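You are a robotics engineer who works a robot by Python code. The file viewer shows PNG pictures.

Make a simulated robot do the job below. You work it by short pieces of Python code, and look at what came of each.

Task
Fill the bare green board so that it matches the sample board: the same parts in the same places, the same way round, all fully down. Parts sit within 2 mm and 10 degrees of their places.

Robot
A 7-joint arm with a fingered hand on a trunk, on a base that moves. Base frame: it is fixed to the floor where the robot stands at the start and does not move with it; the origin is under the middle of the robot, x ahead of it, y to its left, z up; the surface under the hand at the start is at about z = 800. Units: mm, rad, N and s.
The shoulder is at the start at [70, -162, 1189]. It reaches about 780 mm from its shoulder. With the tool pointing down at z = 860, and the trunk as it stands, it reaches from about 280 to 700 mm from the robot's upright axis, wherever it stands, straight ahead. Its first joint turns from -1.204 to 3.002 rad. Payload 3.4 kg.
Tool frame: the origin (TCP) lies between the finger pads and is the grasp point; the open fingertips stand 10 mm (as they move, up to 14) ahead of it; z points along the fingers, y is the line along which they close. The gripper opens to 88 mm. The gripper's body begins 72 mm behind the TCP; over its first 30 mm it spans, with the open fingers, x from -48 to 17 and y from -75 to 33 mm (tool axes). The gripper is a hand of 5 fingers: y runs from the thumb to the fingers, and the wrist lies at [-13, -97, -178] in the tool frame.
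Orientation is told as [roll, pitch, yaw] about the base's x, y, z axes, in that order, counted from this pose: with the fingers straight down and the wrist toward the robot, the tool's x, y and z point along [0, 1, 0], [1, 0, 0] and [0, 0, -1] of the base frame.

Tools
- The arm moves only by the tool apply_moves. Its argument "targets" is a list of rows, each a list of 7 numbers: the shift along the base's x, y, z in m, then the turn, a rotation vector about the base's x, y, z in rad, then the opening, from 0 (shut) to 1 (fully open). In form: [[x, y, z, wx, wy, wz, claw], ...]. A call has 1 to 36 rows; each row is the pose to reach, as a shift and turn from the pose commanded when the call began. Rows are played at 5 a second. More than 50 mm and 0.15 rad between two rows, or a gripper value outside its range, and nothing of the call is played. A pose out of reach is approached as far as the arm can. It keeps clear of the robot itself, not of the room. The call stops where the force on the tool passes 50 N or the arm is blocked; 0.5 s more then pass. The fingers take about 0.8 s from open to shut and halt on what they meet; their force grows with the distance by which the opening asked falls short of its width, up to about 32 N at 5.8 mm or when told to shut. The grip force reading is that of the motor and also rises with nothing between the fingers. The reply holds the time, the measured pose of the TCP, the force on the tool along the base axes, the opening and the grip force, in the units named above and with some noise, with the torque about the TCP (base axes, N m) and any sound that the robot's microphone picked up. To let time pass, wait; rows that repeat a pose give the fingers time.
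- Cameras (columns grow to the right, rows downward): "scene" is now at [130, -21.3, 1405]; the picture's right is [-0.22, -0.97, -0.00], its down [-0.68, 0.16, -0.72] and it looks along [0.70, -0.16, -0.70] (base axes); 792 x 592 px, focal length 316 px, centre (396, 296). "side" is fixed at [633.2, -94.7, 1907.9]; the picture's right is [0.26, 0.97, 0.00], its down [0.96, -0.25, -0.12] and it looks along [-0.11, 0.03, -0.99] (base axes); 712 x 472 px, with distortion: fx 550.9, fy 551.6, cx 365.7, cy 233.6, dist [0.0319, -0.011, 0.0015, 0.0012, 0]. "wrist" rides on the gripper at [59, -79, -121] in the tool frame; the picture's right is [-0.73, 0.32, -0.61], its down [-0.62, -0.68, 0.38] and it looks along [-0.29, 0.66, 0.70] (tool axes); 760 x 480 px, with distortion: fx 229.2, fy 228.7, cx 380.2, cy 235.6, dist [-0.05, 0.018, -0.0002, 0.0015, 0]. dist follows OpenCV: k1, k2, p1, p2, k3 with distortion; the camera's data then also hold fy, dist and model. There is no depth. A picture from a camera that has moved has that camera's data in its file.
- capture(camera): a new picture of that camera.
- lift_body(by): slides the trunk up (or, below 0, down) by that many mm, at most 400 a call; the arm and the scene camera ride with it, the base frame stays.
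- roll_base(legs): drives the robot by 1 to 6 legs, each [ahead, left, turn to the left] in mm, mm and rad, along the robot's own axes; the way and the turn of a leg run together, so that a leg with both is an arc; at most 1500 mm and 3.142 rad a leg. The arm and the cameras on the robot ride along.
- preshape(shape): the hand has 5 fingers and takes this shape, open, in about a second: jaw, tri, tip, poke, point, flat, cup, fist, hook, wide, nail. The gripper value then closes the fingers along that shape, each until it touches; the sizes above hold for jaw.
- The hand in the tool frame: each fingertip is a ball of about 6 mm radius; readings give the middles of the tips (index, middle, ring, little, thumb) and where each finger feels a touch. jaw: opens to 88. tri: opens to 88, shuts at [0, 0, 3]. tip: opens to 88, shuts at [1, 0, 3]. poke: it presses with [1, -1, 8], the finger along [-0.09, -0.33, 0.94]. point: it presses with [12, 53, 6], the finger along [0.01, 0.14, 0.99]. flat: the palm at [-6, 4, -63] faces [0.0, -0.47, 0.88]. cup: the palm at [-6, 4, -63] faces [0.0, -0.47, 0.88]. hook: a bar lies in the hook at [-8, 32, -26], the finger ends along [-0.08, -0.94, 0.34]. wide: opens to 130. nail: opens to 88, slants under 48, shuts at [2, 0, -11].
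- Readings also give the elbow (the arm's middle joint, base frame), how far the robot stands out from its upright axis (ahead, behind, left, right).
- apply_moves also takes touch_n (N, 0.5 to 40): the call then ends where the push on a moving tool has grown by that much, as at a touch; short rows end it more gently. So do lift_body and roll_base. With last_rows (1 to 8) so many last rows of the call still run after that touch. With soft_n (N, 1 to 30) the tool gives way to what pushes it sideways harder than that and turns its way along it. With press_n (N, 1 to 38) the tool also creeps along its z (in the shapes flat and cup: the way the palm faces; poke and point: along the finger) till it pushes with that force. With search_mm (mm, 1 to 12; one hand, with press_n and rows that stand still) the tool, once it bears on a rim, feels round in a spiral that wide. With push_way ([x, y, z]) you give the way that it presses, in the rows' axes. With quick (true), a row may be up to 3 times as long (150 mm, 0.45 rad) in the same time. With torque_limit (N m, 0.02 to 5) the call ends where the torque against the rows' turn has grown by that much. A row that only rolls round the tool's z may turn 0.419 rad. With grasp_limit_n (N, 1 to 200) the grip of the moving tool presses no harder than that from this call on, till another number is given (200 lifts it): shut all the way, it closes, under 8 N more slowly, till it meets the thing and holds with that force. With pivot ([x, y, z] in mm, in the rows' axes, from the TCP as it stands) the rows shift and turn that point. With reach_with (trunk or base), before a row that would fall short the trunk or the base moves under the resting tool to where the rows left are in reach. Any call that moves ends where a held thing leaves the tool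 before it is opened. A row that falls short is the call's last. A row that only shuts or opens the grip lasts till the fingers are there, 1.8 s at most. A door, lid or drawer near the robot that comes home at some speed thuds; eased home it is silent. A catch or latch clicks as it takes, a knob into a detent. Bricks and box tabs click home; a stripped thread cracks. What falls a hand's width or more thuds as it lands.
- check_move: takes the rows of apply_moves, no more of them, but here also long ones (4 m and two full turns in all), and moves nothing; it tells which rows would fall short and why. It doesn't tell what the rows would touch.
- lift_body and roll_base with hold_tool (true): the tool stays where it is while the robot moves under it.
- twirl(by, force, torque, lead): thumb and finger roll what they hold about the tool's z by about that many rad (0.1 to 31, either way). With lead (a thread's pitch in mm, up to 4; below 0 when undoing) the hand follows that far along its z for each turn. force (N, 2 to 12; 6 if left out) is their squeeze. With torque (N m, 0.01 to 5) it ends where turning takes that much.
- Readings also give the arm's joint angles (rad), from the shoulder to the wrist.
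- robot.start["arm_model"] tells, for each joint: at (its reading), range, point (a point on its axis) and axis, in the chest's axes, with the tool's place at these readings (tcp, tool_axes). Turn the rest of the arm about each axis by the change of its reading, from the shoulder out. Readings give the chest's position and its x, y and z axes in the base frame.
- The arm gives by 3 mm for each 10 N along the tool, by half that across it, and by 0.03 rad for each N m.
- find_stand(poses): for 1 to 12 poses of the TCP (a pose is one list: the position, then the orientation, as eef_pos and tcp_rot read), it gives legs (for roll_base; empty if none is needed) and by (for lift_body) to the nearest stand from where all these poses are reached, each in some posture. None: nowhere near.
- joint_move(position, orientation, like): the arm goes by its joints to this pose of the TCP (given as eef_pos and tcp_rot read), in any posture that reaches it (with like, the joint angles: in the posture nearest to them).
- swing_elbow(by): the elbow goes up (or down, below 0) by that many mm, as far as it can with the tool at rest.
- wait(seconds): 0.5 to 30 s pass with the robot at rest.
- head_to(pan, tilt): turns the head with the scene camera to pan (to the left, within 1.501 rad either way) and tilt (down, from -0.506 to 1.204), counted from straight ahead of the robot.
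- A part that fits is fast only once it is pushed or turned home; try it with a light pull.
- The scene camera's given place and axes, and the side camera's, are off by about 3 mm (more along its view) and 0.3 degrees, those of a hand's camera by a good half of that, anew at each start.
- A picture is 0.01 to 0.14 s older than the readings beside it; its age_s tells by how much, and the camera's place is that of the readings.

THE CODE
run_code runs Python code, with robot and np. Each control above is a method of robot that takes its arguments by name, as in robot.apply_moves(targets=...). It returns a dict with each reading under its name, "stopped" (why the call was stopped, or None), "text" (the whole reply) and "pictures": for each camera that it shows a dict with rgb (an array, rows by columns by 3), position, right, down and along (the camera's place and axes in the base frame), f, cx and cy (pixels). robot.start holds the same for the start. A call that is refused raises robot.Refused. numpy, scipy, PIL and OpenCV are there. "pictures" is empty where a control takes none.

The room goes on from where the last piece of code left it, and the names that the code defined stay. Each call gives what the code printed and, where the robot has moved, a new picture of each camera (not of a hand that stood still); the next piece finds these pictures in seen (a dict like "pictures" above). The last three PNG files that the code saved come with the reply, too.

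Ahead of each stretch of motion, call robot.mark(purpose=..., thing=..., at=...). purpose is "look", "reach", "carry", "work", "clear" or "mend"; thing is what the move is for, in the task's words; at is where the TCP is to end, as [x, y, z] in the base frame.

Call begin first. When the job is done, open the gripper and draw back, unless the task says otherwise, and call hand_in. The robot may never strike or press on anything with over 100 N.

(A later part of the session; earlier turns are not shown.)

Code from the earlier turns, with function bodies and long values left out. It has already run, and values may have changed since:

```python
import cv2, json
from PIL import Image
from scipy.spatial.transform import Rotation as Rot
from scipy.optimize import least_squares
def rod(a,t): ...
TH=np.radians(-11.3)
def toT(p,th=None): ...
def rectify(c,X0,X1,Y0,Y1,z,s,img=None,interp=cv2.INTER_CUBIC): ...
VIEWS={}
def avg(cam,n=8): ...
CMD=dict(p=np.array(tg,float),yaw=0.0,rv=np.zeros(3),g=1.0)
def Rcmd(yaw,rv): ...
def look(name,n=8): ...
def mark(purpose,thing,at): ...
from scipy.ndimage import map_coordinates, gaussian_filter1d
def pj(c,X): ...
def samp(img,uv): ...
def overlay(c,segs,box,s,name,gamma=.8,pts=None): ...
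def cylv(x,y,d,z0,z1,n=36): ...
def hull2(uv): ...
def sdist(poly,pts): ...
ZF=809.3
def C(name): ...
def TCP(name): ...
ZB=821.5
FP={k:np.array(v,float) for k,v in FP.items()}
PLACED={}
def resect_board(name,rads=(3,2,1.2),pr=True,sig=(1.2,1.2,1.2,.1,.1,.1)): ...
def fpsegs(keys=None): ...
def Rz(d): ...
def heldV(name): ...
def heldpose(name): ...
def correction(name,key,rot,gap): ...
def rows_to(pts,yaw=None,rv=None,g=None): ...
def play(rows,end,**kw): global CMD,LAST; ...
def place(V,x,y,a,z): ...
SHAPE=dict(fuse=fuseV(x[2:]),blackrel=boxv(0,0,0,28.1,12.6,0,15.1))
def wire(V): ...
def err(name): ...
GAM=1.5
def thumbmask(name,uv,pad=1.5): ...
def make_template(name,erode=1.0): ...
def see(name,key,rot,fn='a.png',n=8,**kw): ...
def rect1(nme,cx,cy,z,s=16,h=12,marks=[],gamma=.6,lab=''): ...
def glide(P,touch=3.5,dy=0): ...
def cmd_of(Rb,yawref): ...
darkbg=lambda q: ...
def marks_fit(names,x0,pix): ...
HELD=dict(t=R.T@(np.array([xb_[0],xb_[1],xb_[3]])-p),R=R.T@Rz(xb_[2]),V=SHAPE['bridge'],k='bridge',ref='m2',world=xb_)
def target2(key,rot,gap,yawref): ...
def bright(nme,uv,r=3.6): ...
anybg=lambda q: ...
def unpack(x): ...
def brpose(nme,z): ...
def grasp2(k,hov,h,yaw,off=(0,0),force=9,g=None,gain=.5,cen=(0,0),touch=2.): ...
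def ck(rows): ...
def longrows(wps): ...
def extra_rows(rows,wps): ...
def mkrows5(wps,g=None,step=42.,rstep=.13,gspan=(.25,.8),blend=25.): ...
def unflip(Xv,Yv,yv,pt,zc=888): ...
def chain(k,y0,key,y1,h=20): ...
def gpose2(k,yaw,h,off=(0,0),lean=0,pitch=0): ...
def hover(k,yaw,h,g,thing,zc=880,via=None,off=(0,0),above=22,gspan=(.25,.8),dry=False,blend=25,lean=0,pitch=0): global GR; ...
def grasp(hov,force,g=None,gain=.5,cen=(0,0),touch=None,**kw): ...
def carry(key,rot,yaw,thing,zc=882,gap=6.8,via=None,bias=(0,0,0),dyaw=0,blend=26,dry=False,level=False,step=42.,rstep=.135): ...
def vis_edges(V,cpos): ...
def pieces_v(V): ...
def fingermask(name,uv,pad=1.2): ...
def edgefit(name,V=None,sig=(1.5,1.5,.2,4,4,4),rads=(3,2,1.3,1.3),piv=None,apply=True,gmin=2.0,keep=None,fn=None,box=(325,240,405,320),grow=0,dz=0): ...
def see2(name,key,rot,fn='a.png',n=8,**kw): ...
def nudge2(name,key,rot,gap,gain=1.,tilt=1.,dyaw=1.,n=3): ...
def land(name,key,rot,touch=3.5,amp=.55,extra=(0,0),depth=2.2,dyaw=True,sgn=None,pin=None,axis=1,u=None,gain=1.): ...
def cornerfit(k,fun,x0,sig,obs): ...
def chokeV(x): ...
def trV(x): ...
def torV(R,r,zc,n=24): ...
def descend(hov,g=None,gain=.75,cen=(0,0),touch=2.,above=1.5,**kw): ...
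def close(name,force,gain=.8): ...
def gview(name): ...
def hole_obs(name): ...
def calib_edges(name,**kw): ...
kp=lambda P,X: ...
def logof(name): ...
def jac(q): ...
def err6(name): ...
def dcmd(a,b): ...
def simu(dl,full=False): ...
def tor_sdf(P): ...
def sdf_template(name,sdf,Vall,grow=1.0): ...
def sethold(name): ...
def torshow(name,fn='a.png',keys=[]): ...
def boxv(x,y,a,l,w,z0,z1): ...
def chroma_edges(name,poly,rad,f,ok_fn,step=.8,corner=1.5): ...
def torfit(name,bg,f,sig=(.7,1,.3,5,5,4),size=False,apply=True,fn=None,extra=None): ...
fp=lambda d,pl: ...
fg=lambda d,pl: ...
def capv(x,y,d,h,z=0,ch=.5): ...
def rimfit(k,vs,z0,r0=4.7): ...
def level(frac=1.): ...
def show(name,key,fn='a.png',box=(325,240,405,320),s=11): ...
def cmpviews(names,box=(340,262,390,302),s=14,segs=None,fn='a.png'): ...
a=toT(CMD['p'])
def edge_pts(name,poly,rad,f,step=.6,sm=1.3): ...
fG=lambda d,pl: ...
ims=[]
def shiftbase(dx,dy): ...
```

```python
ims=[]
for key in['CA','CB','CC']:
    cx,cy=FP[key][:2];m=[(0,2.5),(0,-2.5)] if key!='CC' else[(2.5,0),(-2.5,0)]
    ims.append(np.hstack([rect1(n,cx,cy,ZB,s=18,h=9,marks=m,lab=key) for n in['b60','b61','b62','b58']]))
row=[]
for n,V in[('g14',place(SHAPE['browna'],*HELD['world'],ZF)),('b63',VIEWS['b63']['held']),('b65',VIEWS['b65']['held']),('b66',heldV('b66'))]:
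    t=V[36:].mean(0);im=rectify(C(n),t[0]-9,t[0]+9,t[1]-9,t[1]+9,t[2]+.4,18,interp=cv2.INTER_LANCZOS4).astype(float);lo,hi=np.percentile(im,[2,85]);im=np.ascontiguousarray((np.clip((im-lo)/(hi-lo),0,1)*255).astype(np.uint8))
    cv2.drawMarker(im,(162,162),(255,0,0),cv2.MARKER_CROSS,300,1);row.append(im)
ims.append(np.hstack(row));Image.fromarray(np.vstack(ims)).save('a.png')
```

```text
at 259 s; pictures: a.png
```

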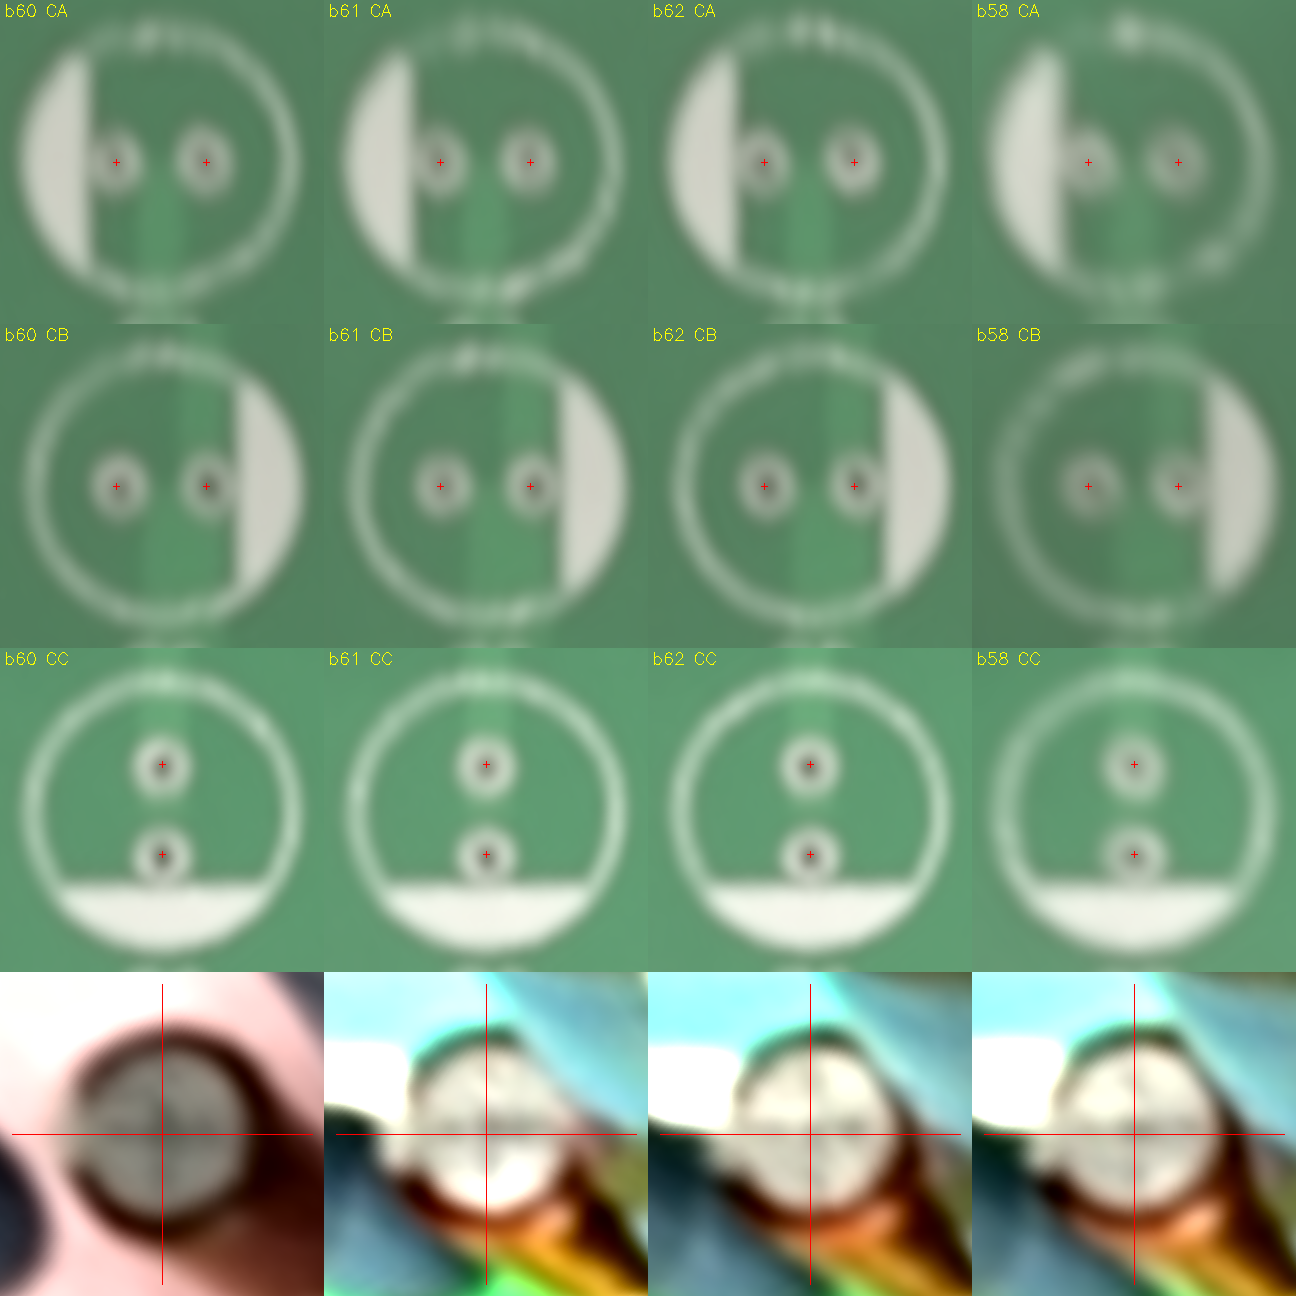

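```python
print(toT(CMD['p']))
P=[[0,0,1.1],[-.3,-.1,1.2],[-.35,-.15,.6],[-.55,-.15,.15],[-.8,-.15,-.25],[-1.1,-.15,-.6],[-1.25,-.15,-1.1],[-1.1,-.15,-2],[-.9,-.1,-3.1],[-.8,-.1,-4.2],[-.8,-.1,-5.2]]
r=glide(P,2.)
see('b67','CA',0,fn=None,wsil=0,sig=(.5,.7,.3,2,2,2))
cmpviews(['b66','b67'],segs=[[],wire(heldV('b67'))+[(q,(255,255,0)) for q in fpsegs(['CA'])]])
```

```text
[624.48 249.42 849.11]
t 261.4 stop stopped in row 9: the force on the tool changed by as much as was asked; the commanded pose now lies on the row's line, as far along as the tool got eef [620.75 248.96 849.1 ] F [-0.53  0.61 -0.3 ] M [-0.04, 0.0, -0.02] open 10.1 gf 3.5 tips [1.4, 9.4, 3.9] [0.6, -11.4, 2.7] q [-0.038, 0.796, -0.436, 1.752, -1.96, 0.888, 2.288] cz 1328.3
   > touch: [[-0.7, 5.5, 3.8], -, -, -, [0.5, -6.5, 2.0]]
   > joints allow a turn about the tool's z of: [0.873, -4.538]
   > stopped in row 9: the force on the tool changed by as much as was asked; the commanded pose now lies on the row's line, as far along as the tool got
b67 tcp [621.39 249.73 848.02] [ 0.29  0.28 90.61] cmd [623.68 249.32 849.1 ] 90.85342815403789
b67 d [ 0.06 -0.03 -0.89 -0.08  0.01 -0.06] n 126 med 0.093 tcp [620.99 249.34 848.71]
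b67 track [-0.61  0.13 -0.14 -1.68 -0.39 -0.63] sd [0.13 0.19 0.27 0.49 0.38 0.83] res 0.034 base shift [-0.73  0.64 -0.14]
b67 base off [-1.07 -0.86  2.86] turn needed (deg) [ 0.93 -0.73  3.74]
arm err [-2.69  0.02 -0.12 -0.23]
at 261 s; pictures: scene, wrist, side, a.png
```

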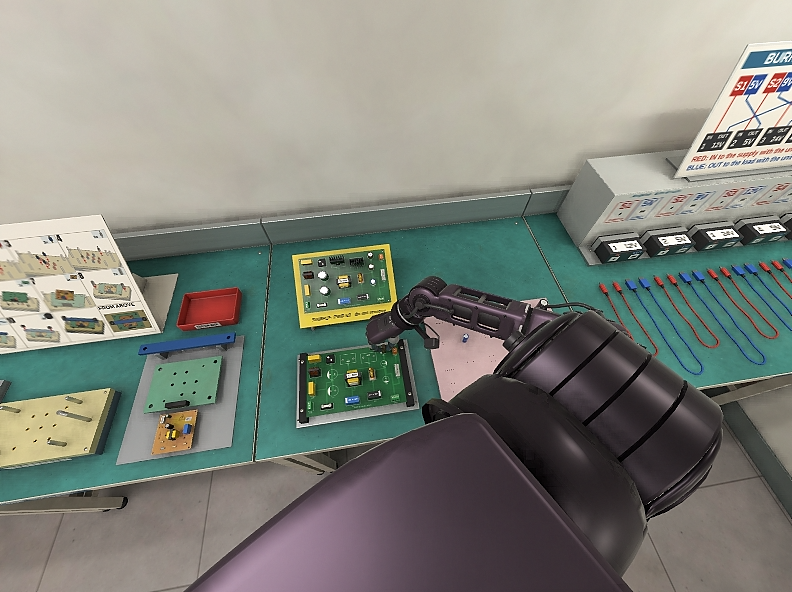

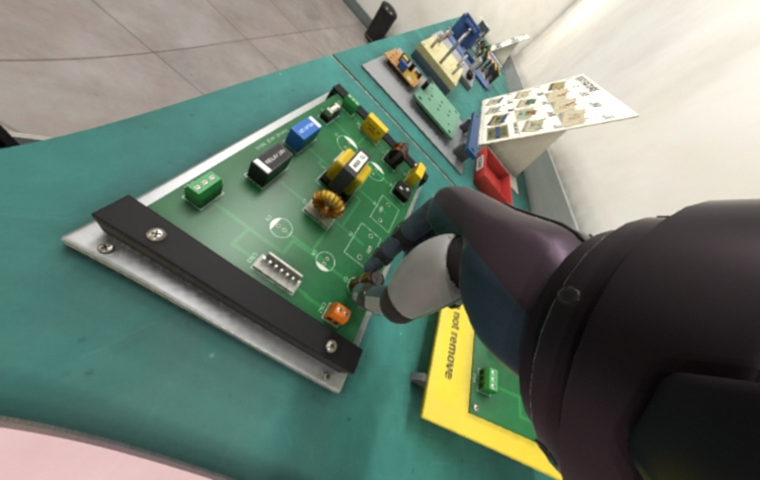

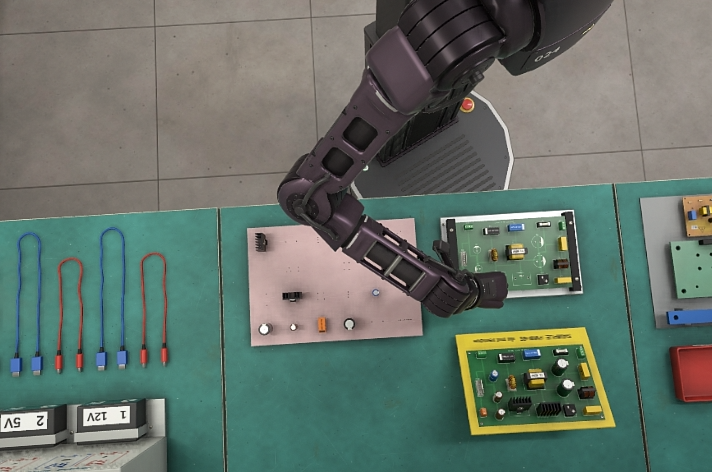

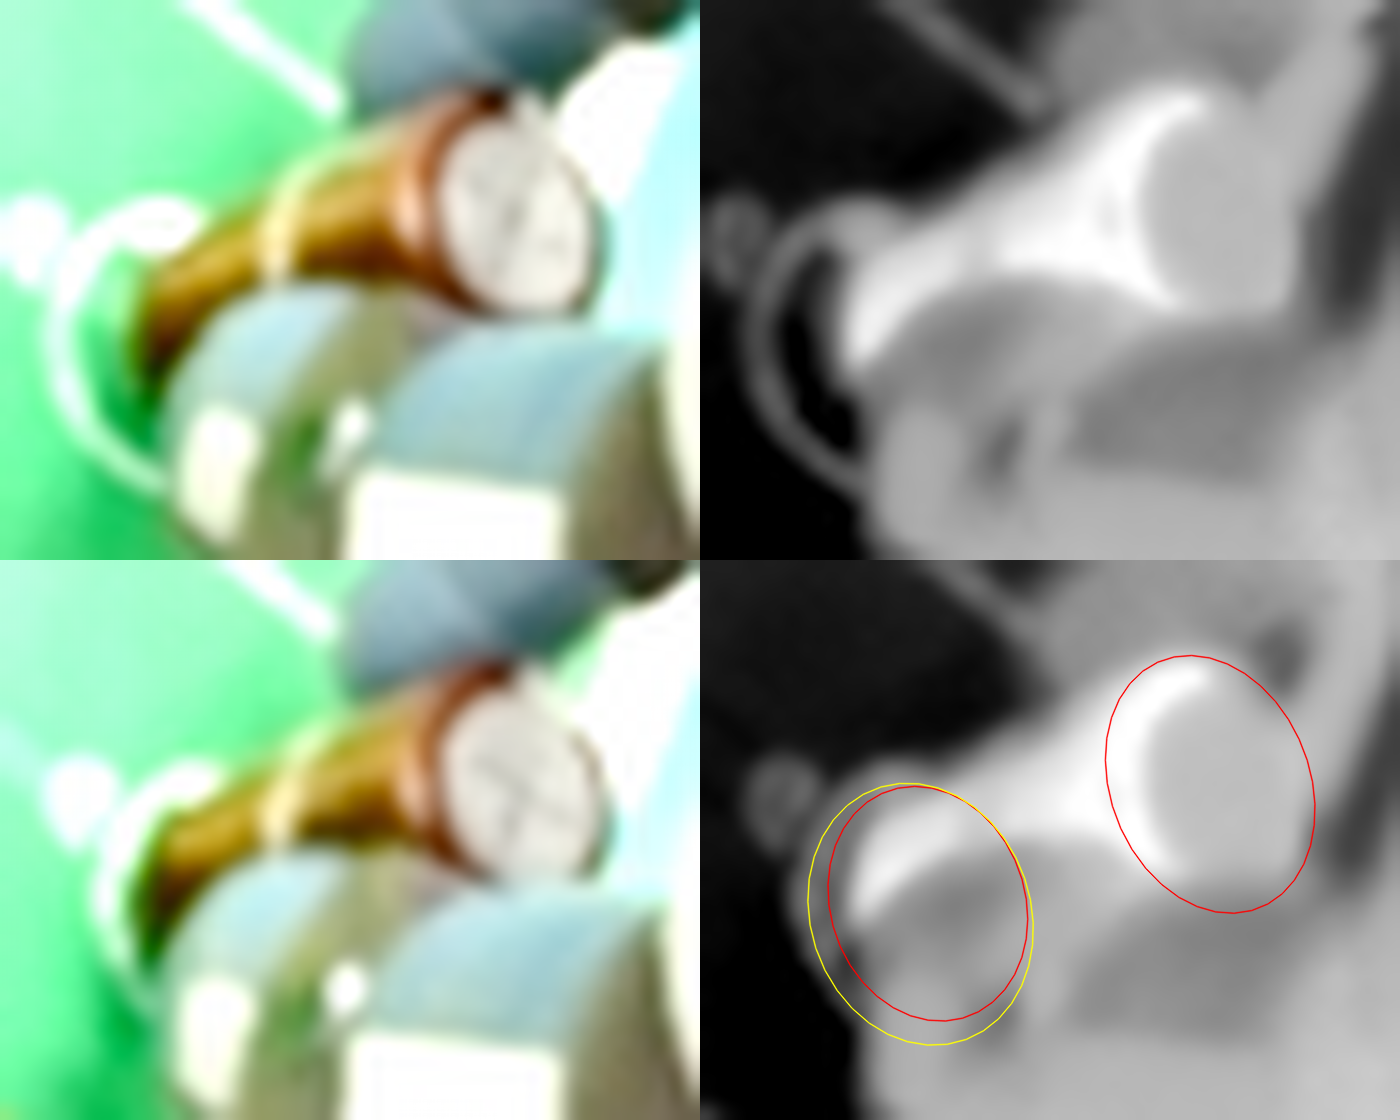

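```python
print(toT(CMD['p']))
r=glide([[.5,.4,-.3],[.8,.65,-1],[.85,.7,-2],[.85,.7,-3.1],[.85,.7,-4.2]],3.)
see('b68','CA',0,fn=None,wsil=0,sig=(.5,.7,.3,2,2,2))
cmpviews(['b67','b68'],segs=[[],wire(heldV('b68'))+[(q,(255,255,0)) for q in fpsegs(['CA'])]])
```

```text
[623.68 249.32 848.82]
t 263.0 stop None eef [622.71 249.86 844.8 ] F [0.16 0.24 3.  ] M [0.0, 0.01, 0.02] open 9.1 gf 6.8 tips [1.6, 8.4, 2.8] [1.0, -10.6, 2.4] q [-0.03, 0.787, -0.44, 1.731, -1.955, 0.887, 2.274] cz 1328.4
   > touch: [[0.0, 5.5, 2.6], -, -, -, [0.2, -6.9, 2.5]]
   > joints allow a turn about the tool's z of: [0.873, -4.538]
b68 tcp [623.34 251.41 845.83] [ 0.31  0.18 90.66] cmd [624.53 250.02 844.62] 90.85342815403789
b68 d [-0.58  1.55 -0.66 -0.09  0.   -0.16] n 137 med 0.085 tcp [623.5  249.9  845.36]
b68 track [ 0.69  0.07  0.11  0.81 -2.32  0.09] sd [0.22 0.28 0.28 1.41 1.16 1.62] res 0.151 base shift [-0.01 -0.17  0.06]
b68 base off [ 0.7  -1.07 -0.69] turn needed (deg) [3.19 1.22 4.52]
arm err [-1.03 -0.12  0.73 -0.25]
at 263 s; pictures: scene, wrist, side, a.png
```

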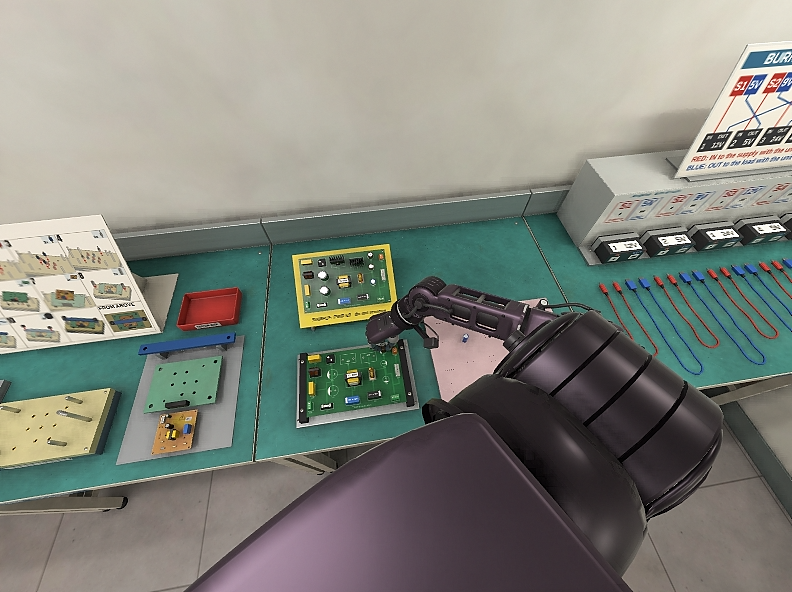

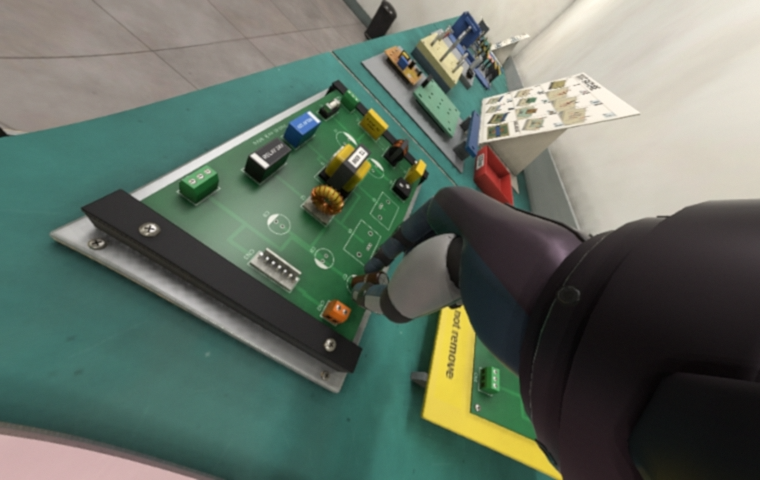

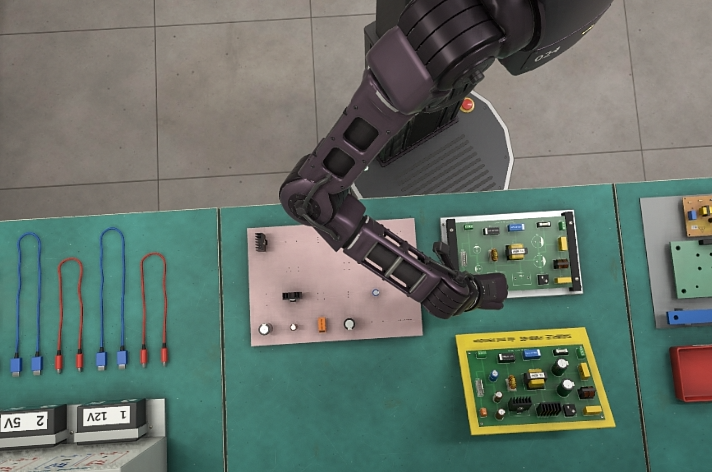

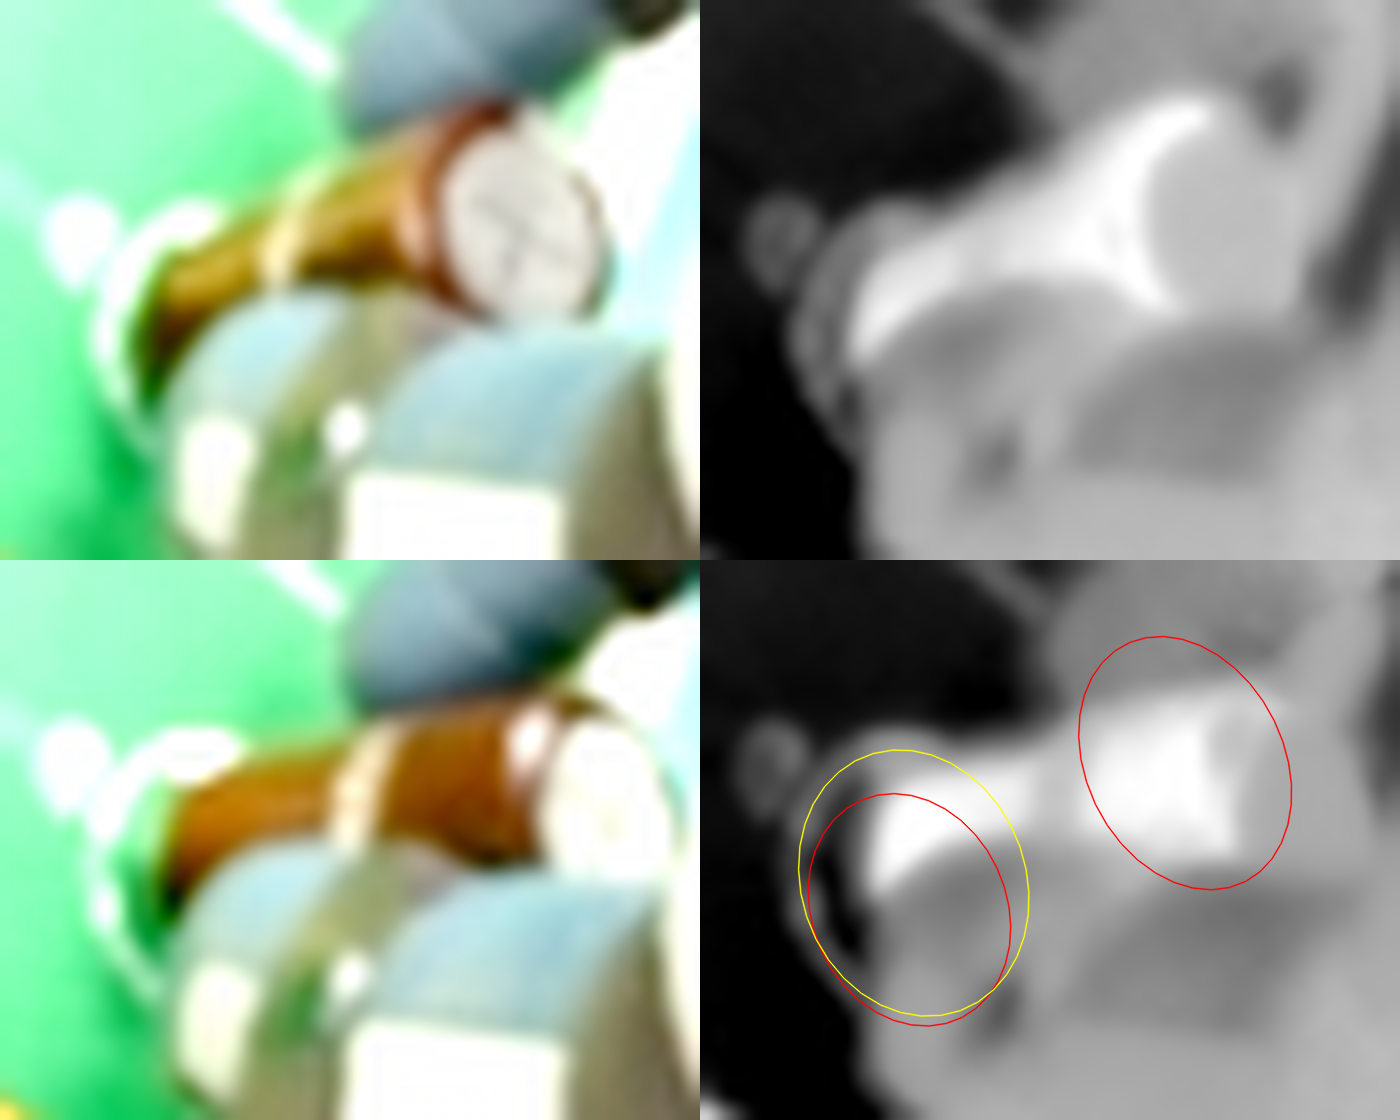

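```python
def setcap(base,top):
    ax=np.array(top,float)-base;ax/=np.linalg.norm(ax);z=HELD['R'][:,2];w=np.cross(z,ax);n=np.linalg.norm(w)
    HELD['R']=Rot.from_rotvec(w/max(n,1e-9)*np.arcsin(n)).as_matrix()@HELD['R'];HELD['t']=np.array(base,float)
def lidc(name,uv0,fn=None):
    "middle of the bright lid in the picture"
    c=C(name);u=np.array(uv0,float);b,Rp=heldpose(name);ring=cylv(0,0,9.3,25,25)[:36]@Rp.T+b;sh=pj(c,ring);sh-=pj(c,b+Rp@[0,0,25.])[0]
    for rad in(2.5,1.5,1.2):
        P,n,ok,g,o,i,off=edge_pts(name,hull2(sh+u),rad,lambda d,pl:-(d[...,1]+d[...,2])/(pl[...,1]+pl[...,2]).mean(1,keepdims=True))
        ok&=(g>.03)&~thumbmask(name,P,0)
        x=least_squares(lambda x:np.r_[(n[ok]@x[:2]+x[2]-off[ok])/.25,x[2]/.3],[0,0,0],loss='cauchy').x;u=u+x[:2]
    return u,P[ok],x[2]
out=[]
for n,u0 in[('g14',(374,278.5)),('b63',(374,277)),('b64',(376.3,277)),('b65',(376,277)),('b66',(376.5,277)),('b67',(377,278)),('b68',(383,279))]:
    u,P,dr=lidc(n,u0);print(n,u,len(P),round(dr,2))
    c=dict(C(n));c['rgb']=np.clip(c['rgb']*1.7,0,255);out.append(overlay(c,[],(342,260,394,300),9,None,.8,pts=np.r_[P,[u]]))
print(pj(C('g14'),np.r_[HELD['world'][:2],ZF+25]))
out+=[out[0]*0]*2
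Image.fromarray(np.vstack([np.hstack(out[i:i+3]) for i in(0,3,6)])).save('a.png')
```

```text
g14 [373.4  278.19] 57 -0.47
b63 [373.82 277.61] 47 -0.46
b64 [376.42 277.68] 34 -0.28
b65 [375.7  277.31] 42 -0.58
b66 [376.66 277.  ] 37 -0.25
b67 [377.19 278.12] 27 0.04
b68 [384.38 280.69] 14 0.12
[[373.62 277.76]]
at 263 s; pictures: a.png
```

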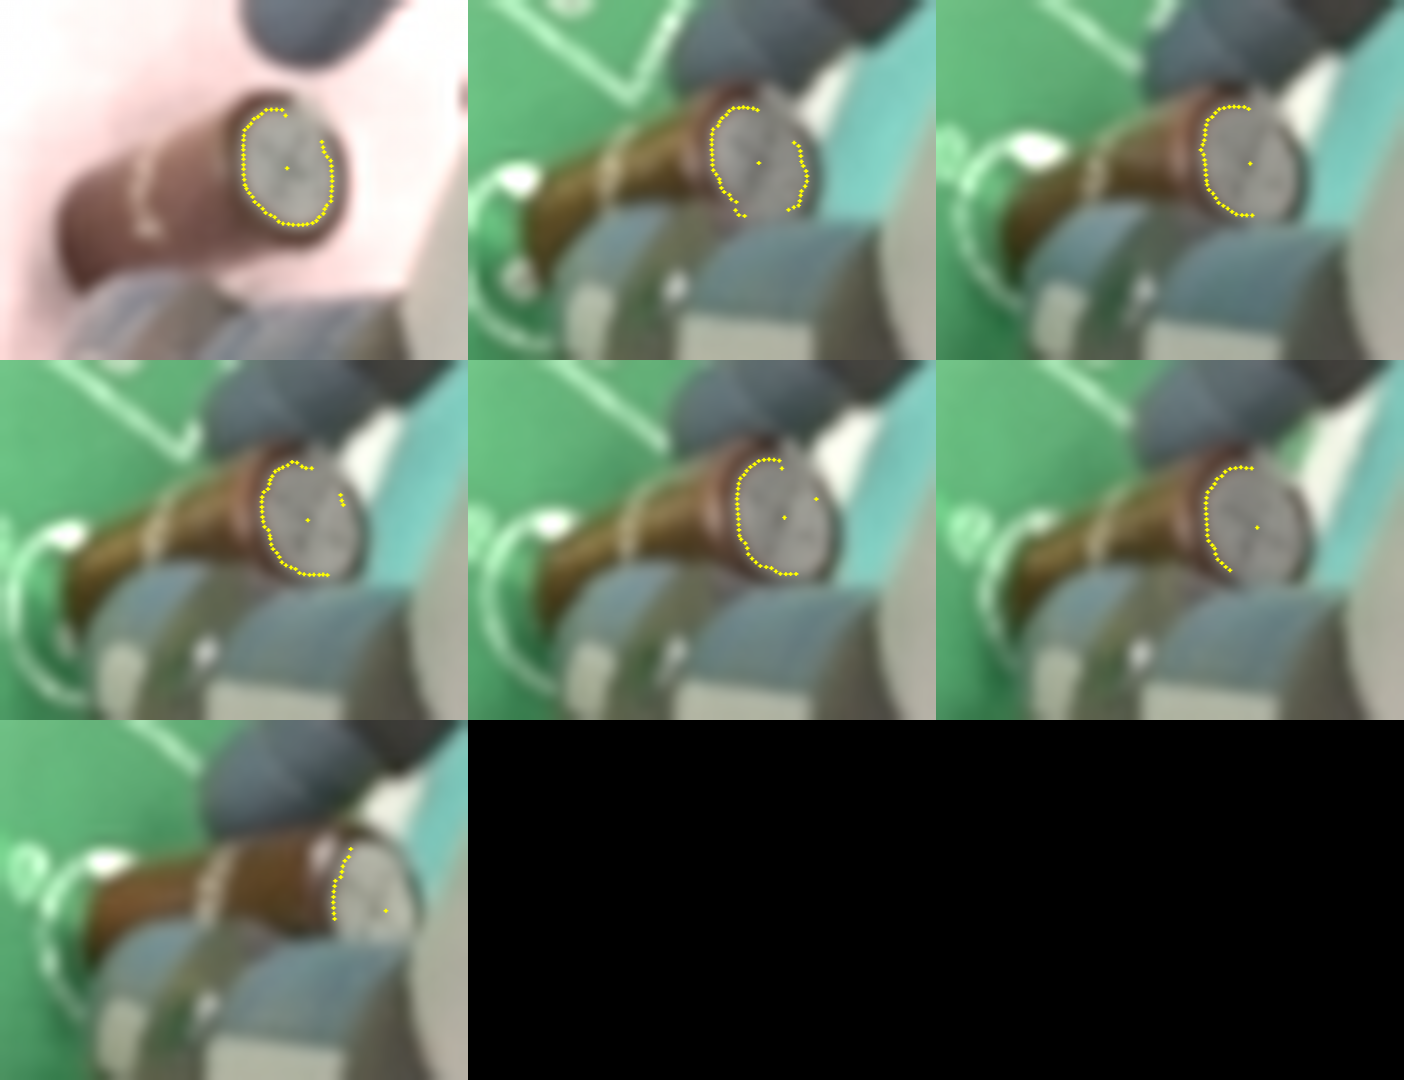

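```python
def capW(name,x,P):
    "x: foot x,y, top x,y, foot z (tool frame)"
    p,R=TCP(name);ax=np.array([x[2]-x[0],x[3]-x[1],0.]);ax[2]=-np.sqrt(max(CAPH**2-ax@ax,1));ax/=CAPH
    z=HELD['R'][:,2];w=np.cross(z,ax);n=np.linalg.norm(w);Rp=Rot.from_rotvec(w/max(n,1e-9)*np.arcsin(n)).as_matrix()@HELD['R']
    return (P@Rp.T+[x[0],x[1],x[4]])@R.T+p,Rp
CAPH=25.
def ptsfit(name,sil,lid,z,x0,D=12.5,DL=8.8):
    c=C(name);V=cylv(0,0,D,.5,CAPH-.4);Lr=cylv(0,0,DL,CAPH,CAPH)[:36]
    f=lambda x:np.r_[sdist(hull2(pj(c,capW(name,np.r_[x,z],V)[0])),np.array(sil)),sdist(hull2(pj(c,capW(name,np.r_[x,z],Lr)[0])),np.array(lid))]
    s=least_squares(f,x0);return np.r_[s.x,z],np.abs(s.fun).mean()
c=dict(C('b68'));c['rgb']=np.clip(c['rgb']*1.8,0,255)
im=overlay(c,[],(342,262,396,298),22,None,.8)
for u in range(345,396,5):cv2.line(im,(int((u-342+.5)*22),0),(int((u-342+.5)*22),14),(255,255,0));cv2.putText(im,str(u),(int((u-342)*22)-5,30),0,.5,(255,255,0))
for v in range(265,298,5):cv2.line(im,(0,int((v-262+.5)*22)),(14,int((v-262+.5)*22)),(255,255,0));cv2.putText(im,str(v),(16,int((v-262+.7)*22)),0,.5,(255,255,0))
Image.fromarray(im).save('a.png')
sc=avg('scene',10);VIEWS['scene5']=sc;u=pj(C('scene5'),np.r_[FP['CA'][:2],ZB+12])[0];print(u)
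overlay(C('scene5'),[],(u[0]-25,u[1]-25,u[0]+25,u[1]+25),16,'b.png',.6)
```

```text
[380.76 349.57]
at 263 s; pictures: a.png, b.png
```

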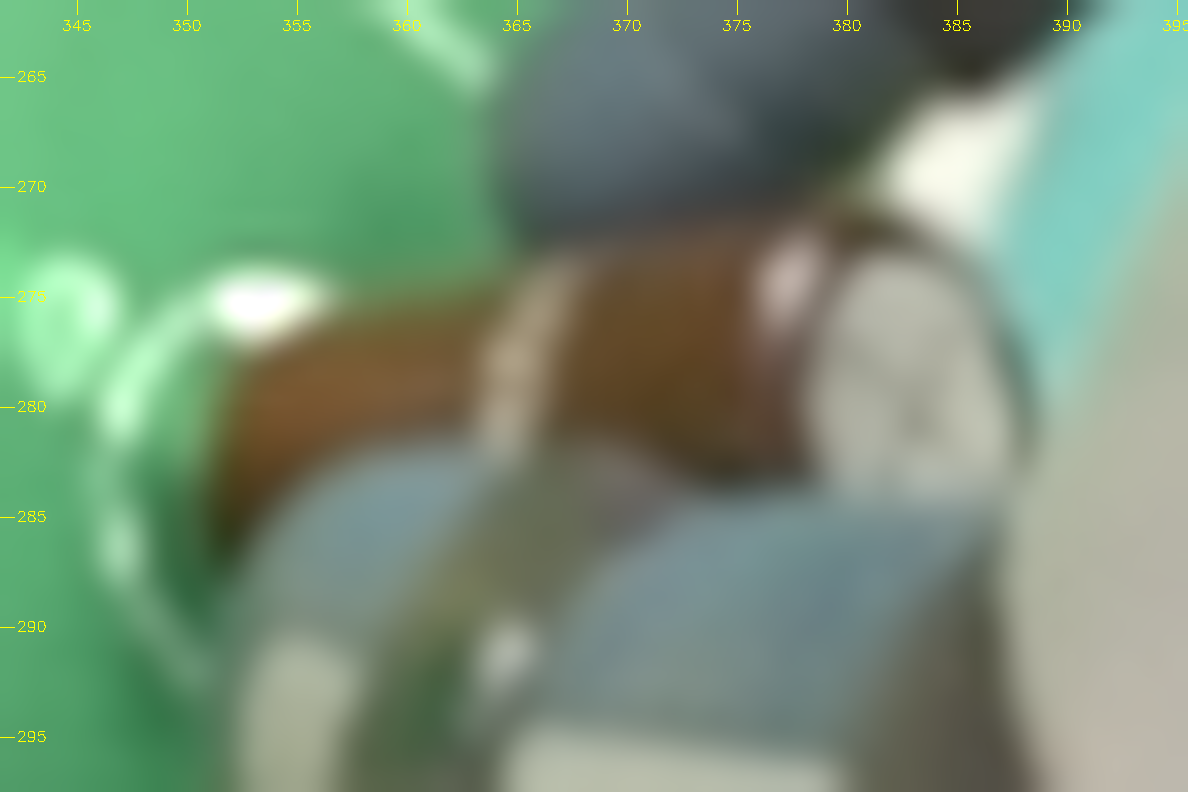

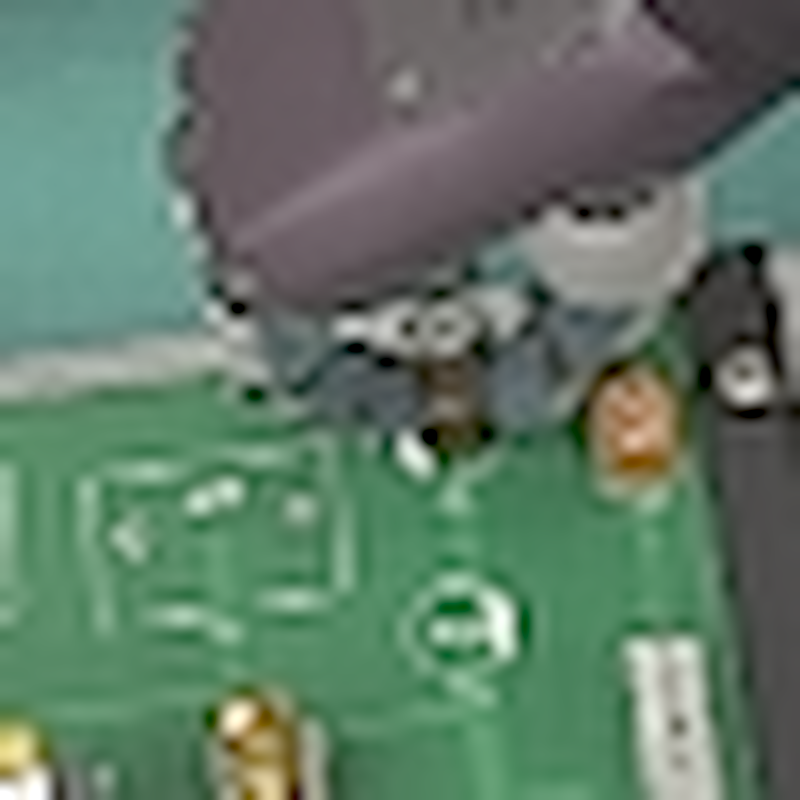

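```python
sil=[(350.9,283),(351.4,280),(351,286),(358,275),(362,274.2),(370,272.1),(375,271.2),(381,270.7),(385,272.5),(388,277),(389.3,281)]
lid=[(378.2,280),(378.9,276),(381.7,273.2),(385,274.8),(387.6,281.5),(379,283.5)]
p,R=TCP('b68');ims=[]
for gap in(0,2,3.95,5):
    z=p[2]-ZB-gap;x,e=ptsfit('b68',sil,lid,z,[0,0,-3,0]);W,Rp=capW('b68',x,np.array([[0,0,0],[0,0,25.],[0,0,-3.95]]))
    print(gap,x,round(e,2),'foot',W[0]-np.r_[FP['CA'][:2],ZB],'top',W[1]-np.r_[FP['CA'][:2],ZB],'pins',W[2][:2]-FP['CA'][:2],'at pinch',x[:2]+(x[2:4]-x[:2])*(z-4)/25)
    c=dict(C('b68'));c['rgb']=np.clip(c['rgb']*1.8,0,255);ims.append(overlay(c,wire(capW('b68',x,SHAPE['browna'])[0]),(342,262,396,298),12,None,.8,pts=np.r_[sil,lid]))
Image.fromarray(np.vstack([np.hstack(ims[:2]),np.hstack(ims[2:])])).save('a.png')
r=robot.capture(camera='wrist');print(LAST['text'])
```

```text
0 [-1.13  1.98 -6.71  2.13 21.13] 0.35 foot [ 1.18  1.57 -0.01] top [ 6.95  1.81 24.31] pins [0.27 1.53] at pinch [-4.95  2.09]
2 [-0.36  0.76 -5.63  0.63 19.13] 0.28 foot [0.44 0.34 2.  ] top [ 5.9   0.3  26.39] pins [-0.42  0.34] at pinch [-3.55  0.68]
3.95 [ 0.37 -0.43 -4.58 -0.84 17.18] 0.21 foot [-0.26 -0.85  3.95] top [ 4.88 -1.17 28.42] pins [-1.08 -0.8 ] at pinch [-2.24 -0.64]
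5 [ 0.77 -1.06 -4.01 -1.62 16.13] 0.18 foot [-0.64 -1.49  5.01] top [ 4.33 -1.97 29.5 ] pins [-1.43 -1.41] at pinch [-1.55 -1.33]
time_s: 263.0
eef_pos: [659.6, 123.0, 844.8]
tcp_rot: [0.006, 0.003, 1.383]
ft_force: [0.2, 0.2, 3.0]
moment: [0.0, 0.01, 0.02]
opening: 9.1
grasp_force: 6.8
shape: tip
fingertips: [[1.6, 8.4, 2.8], [-6.8, -3.5, -46.5], [-21.2, -5.2, -52.7], [-30.9, -6.1, -57.7], [1.0, -10.6, 2.4]]
touch: [[0.0, 5.5, 2.6], -, -, -, [0.2, -6.9, 2.5]]
joint angles: [-0.03, 0.787, -0.44, 1.731, -1.955, 0.887, 2.274]
elbow: [458.5, -126.4, 1101.1]
joints allow a turn about the tool's z of: [0.873, -4.538]
trunk travel left (down, up): [-814.0, 126.0]
robot x, y, heading: [261.0, 203.9, 0.3]
stands out: [413.0, 261.0, 261.0, 450.0]
chest position: [261.5, 200.1, 1328.4]
chest axes: [[0.9547, 0.2976, 0.0002], [-0.2976, 0.9547, 0.0018], [0.0003, -0.0018, 1.0]]
head pan, tilt: [-0.649, 1.0]
at 263 s; pictures: a.png
```

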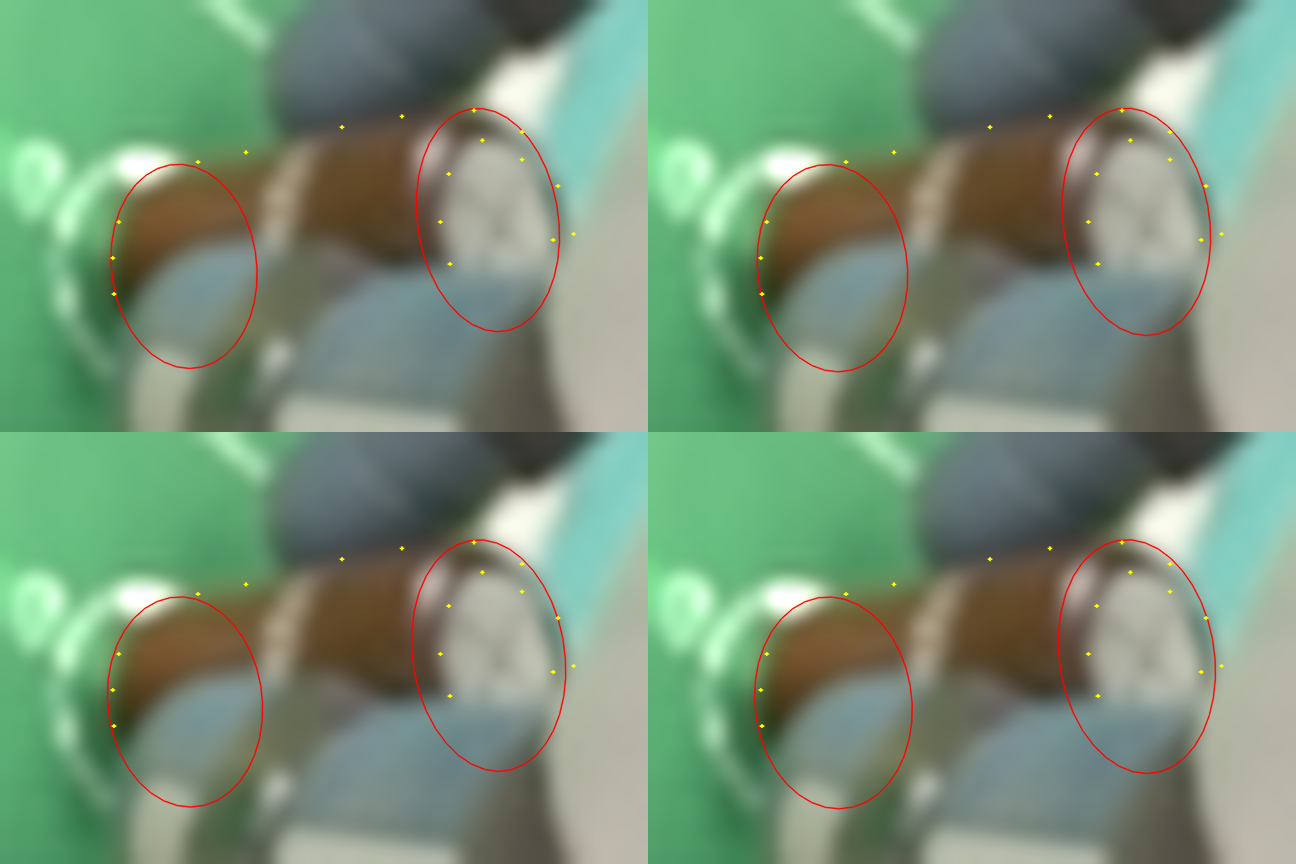

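```python
def setfit(name,x):
    W,Rp=capW(name,x,np.zeros((1,3)));HELD['R']=Rp;HELD['t']=np.array([x[0],x[1],x[4]]);HELD['t0']=HELD['t'].copy();HELD['R0']=Rp.copy();HELD['dz']=0
p,R=TCP('b68');x,e=ptsfit('b68',sil,lid,p[2]-ZB-3.95,[0,0,-3,0]);setfit('b68',x);x68=x
def relevel(name,key,rot,gap,lift=2.2,tilt=1.,dyaw=0.,gain=1.,extra=(0,0)):
    b,Rp=heldpose(name);p,R=TCP(name);z=Rp[:,2];w=np.cross(z,[0,0,1.]);n=np.linalg.norm(w);w=w/max(n,1e-9)*np.arcsin(n)*tilt;D=Rz(dyaw)@Rot.from_rotvec(w).as_matrix()
    pn=np.r_[FP[key][:2]+extra,ZB+gap]-D@(b-p);pn[:2]-=(D@Rp@[0,0,-3.])[:2];d=(pn-p)*[gain,gain,1];a=toT(CMD['p'])
    Rb=D@rod(np.array([0,0,1.]),-TH)@Rcmd(CMD['yaw'],CMD['rv']);yw,rv=cmd_of(Rb,CMD['yaw']);print('shift',d,'turn',np.degrees(w))
    rows,end=rows_to([a+d],yaw=yw,rv=rv);r=np.array(rows[0]);top=max(lift,d[2]+1)/1000;out=[]
    for f,zz in(((0,lift/1000),) if lift else())+((.35,top),(.7,top),(1,top),(1,r[2])):
        q=r.copy();q[:2]*=f;q[3:6]*=f;q[2]=zz;out.append([float(v) for v in q])
    t=ck(out)
    if 'every row' not in t:print(t);return
    return play(out,end)
mark('mend','brown capacitor',np.r_[FP['CA'][:2],ZB+22])
relevel('b68','CA',0,6.5,lift=2.8)
c=look('b69',10);c['placed']=dict(PLACED);c['held']=heldV('b69');resect_board('b69');correction('b69','CA',0,0);print(err('b69'))
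cmpviews(['b68','b69'],box=(342,260,396,300),s=13,segs=[wire(capW('b68',x68,SHAPE['browna'])[0]),wire(heldV('b69'))+[(q,(255,255,0)) for q in fpsegs(['CA'])]])
```

```text
shift [-3.28  1.08  2.27] turn [ -0.74 -11.87   0.  ]
t 264.7 stop None eef [618.28 251.63 847.4 ] F [ 0.94 -0.12  0.2 ] M [-0.02, -0.04, 0.02] open 9.1 gf 3.3 tips [0.9, 9.0, 3.3] [0.2, -12.4, 1.9] q [-0.148, 0.77, -0.41, 1.874, -2.265, 0.782, 2.381] cz 1328.4
   > touch: [[0.1, 5.5, 2.2], -, -, -, [-0.9, -7.2, 2.6]]
   > joints allow a turn about the tool's z of: [0.698, -3.491]
b69 tcp [619.   251.3  846.56] [-11.38   1.51  90.26] cmd [621.25 251.09 846.9 ] 90.66922603498551
b69 d [ 0.37 -0.05 -0.72 -0.21  0.02 -0.09] n 137 med 0.108 tcp [618.48 251.43 847.31]
b69 base off [-1.8   0.33  6.17] turn needed (deg) [ 0.44 -0.16  4.98]
[-2.77  0.34  0.41 -0.3 ]
at 265 s; pictures: scene, wrist, side, a.png
```

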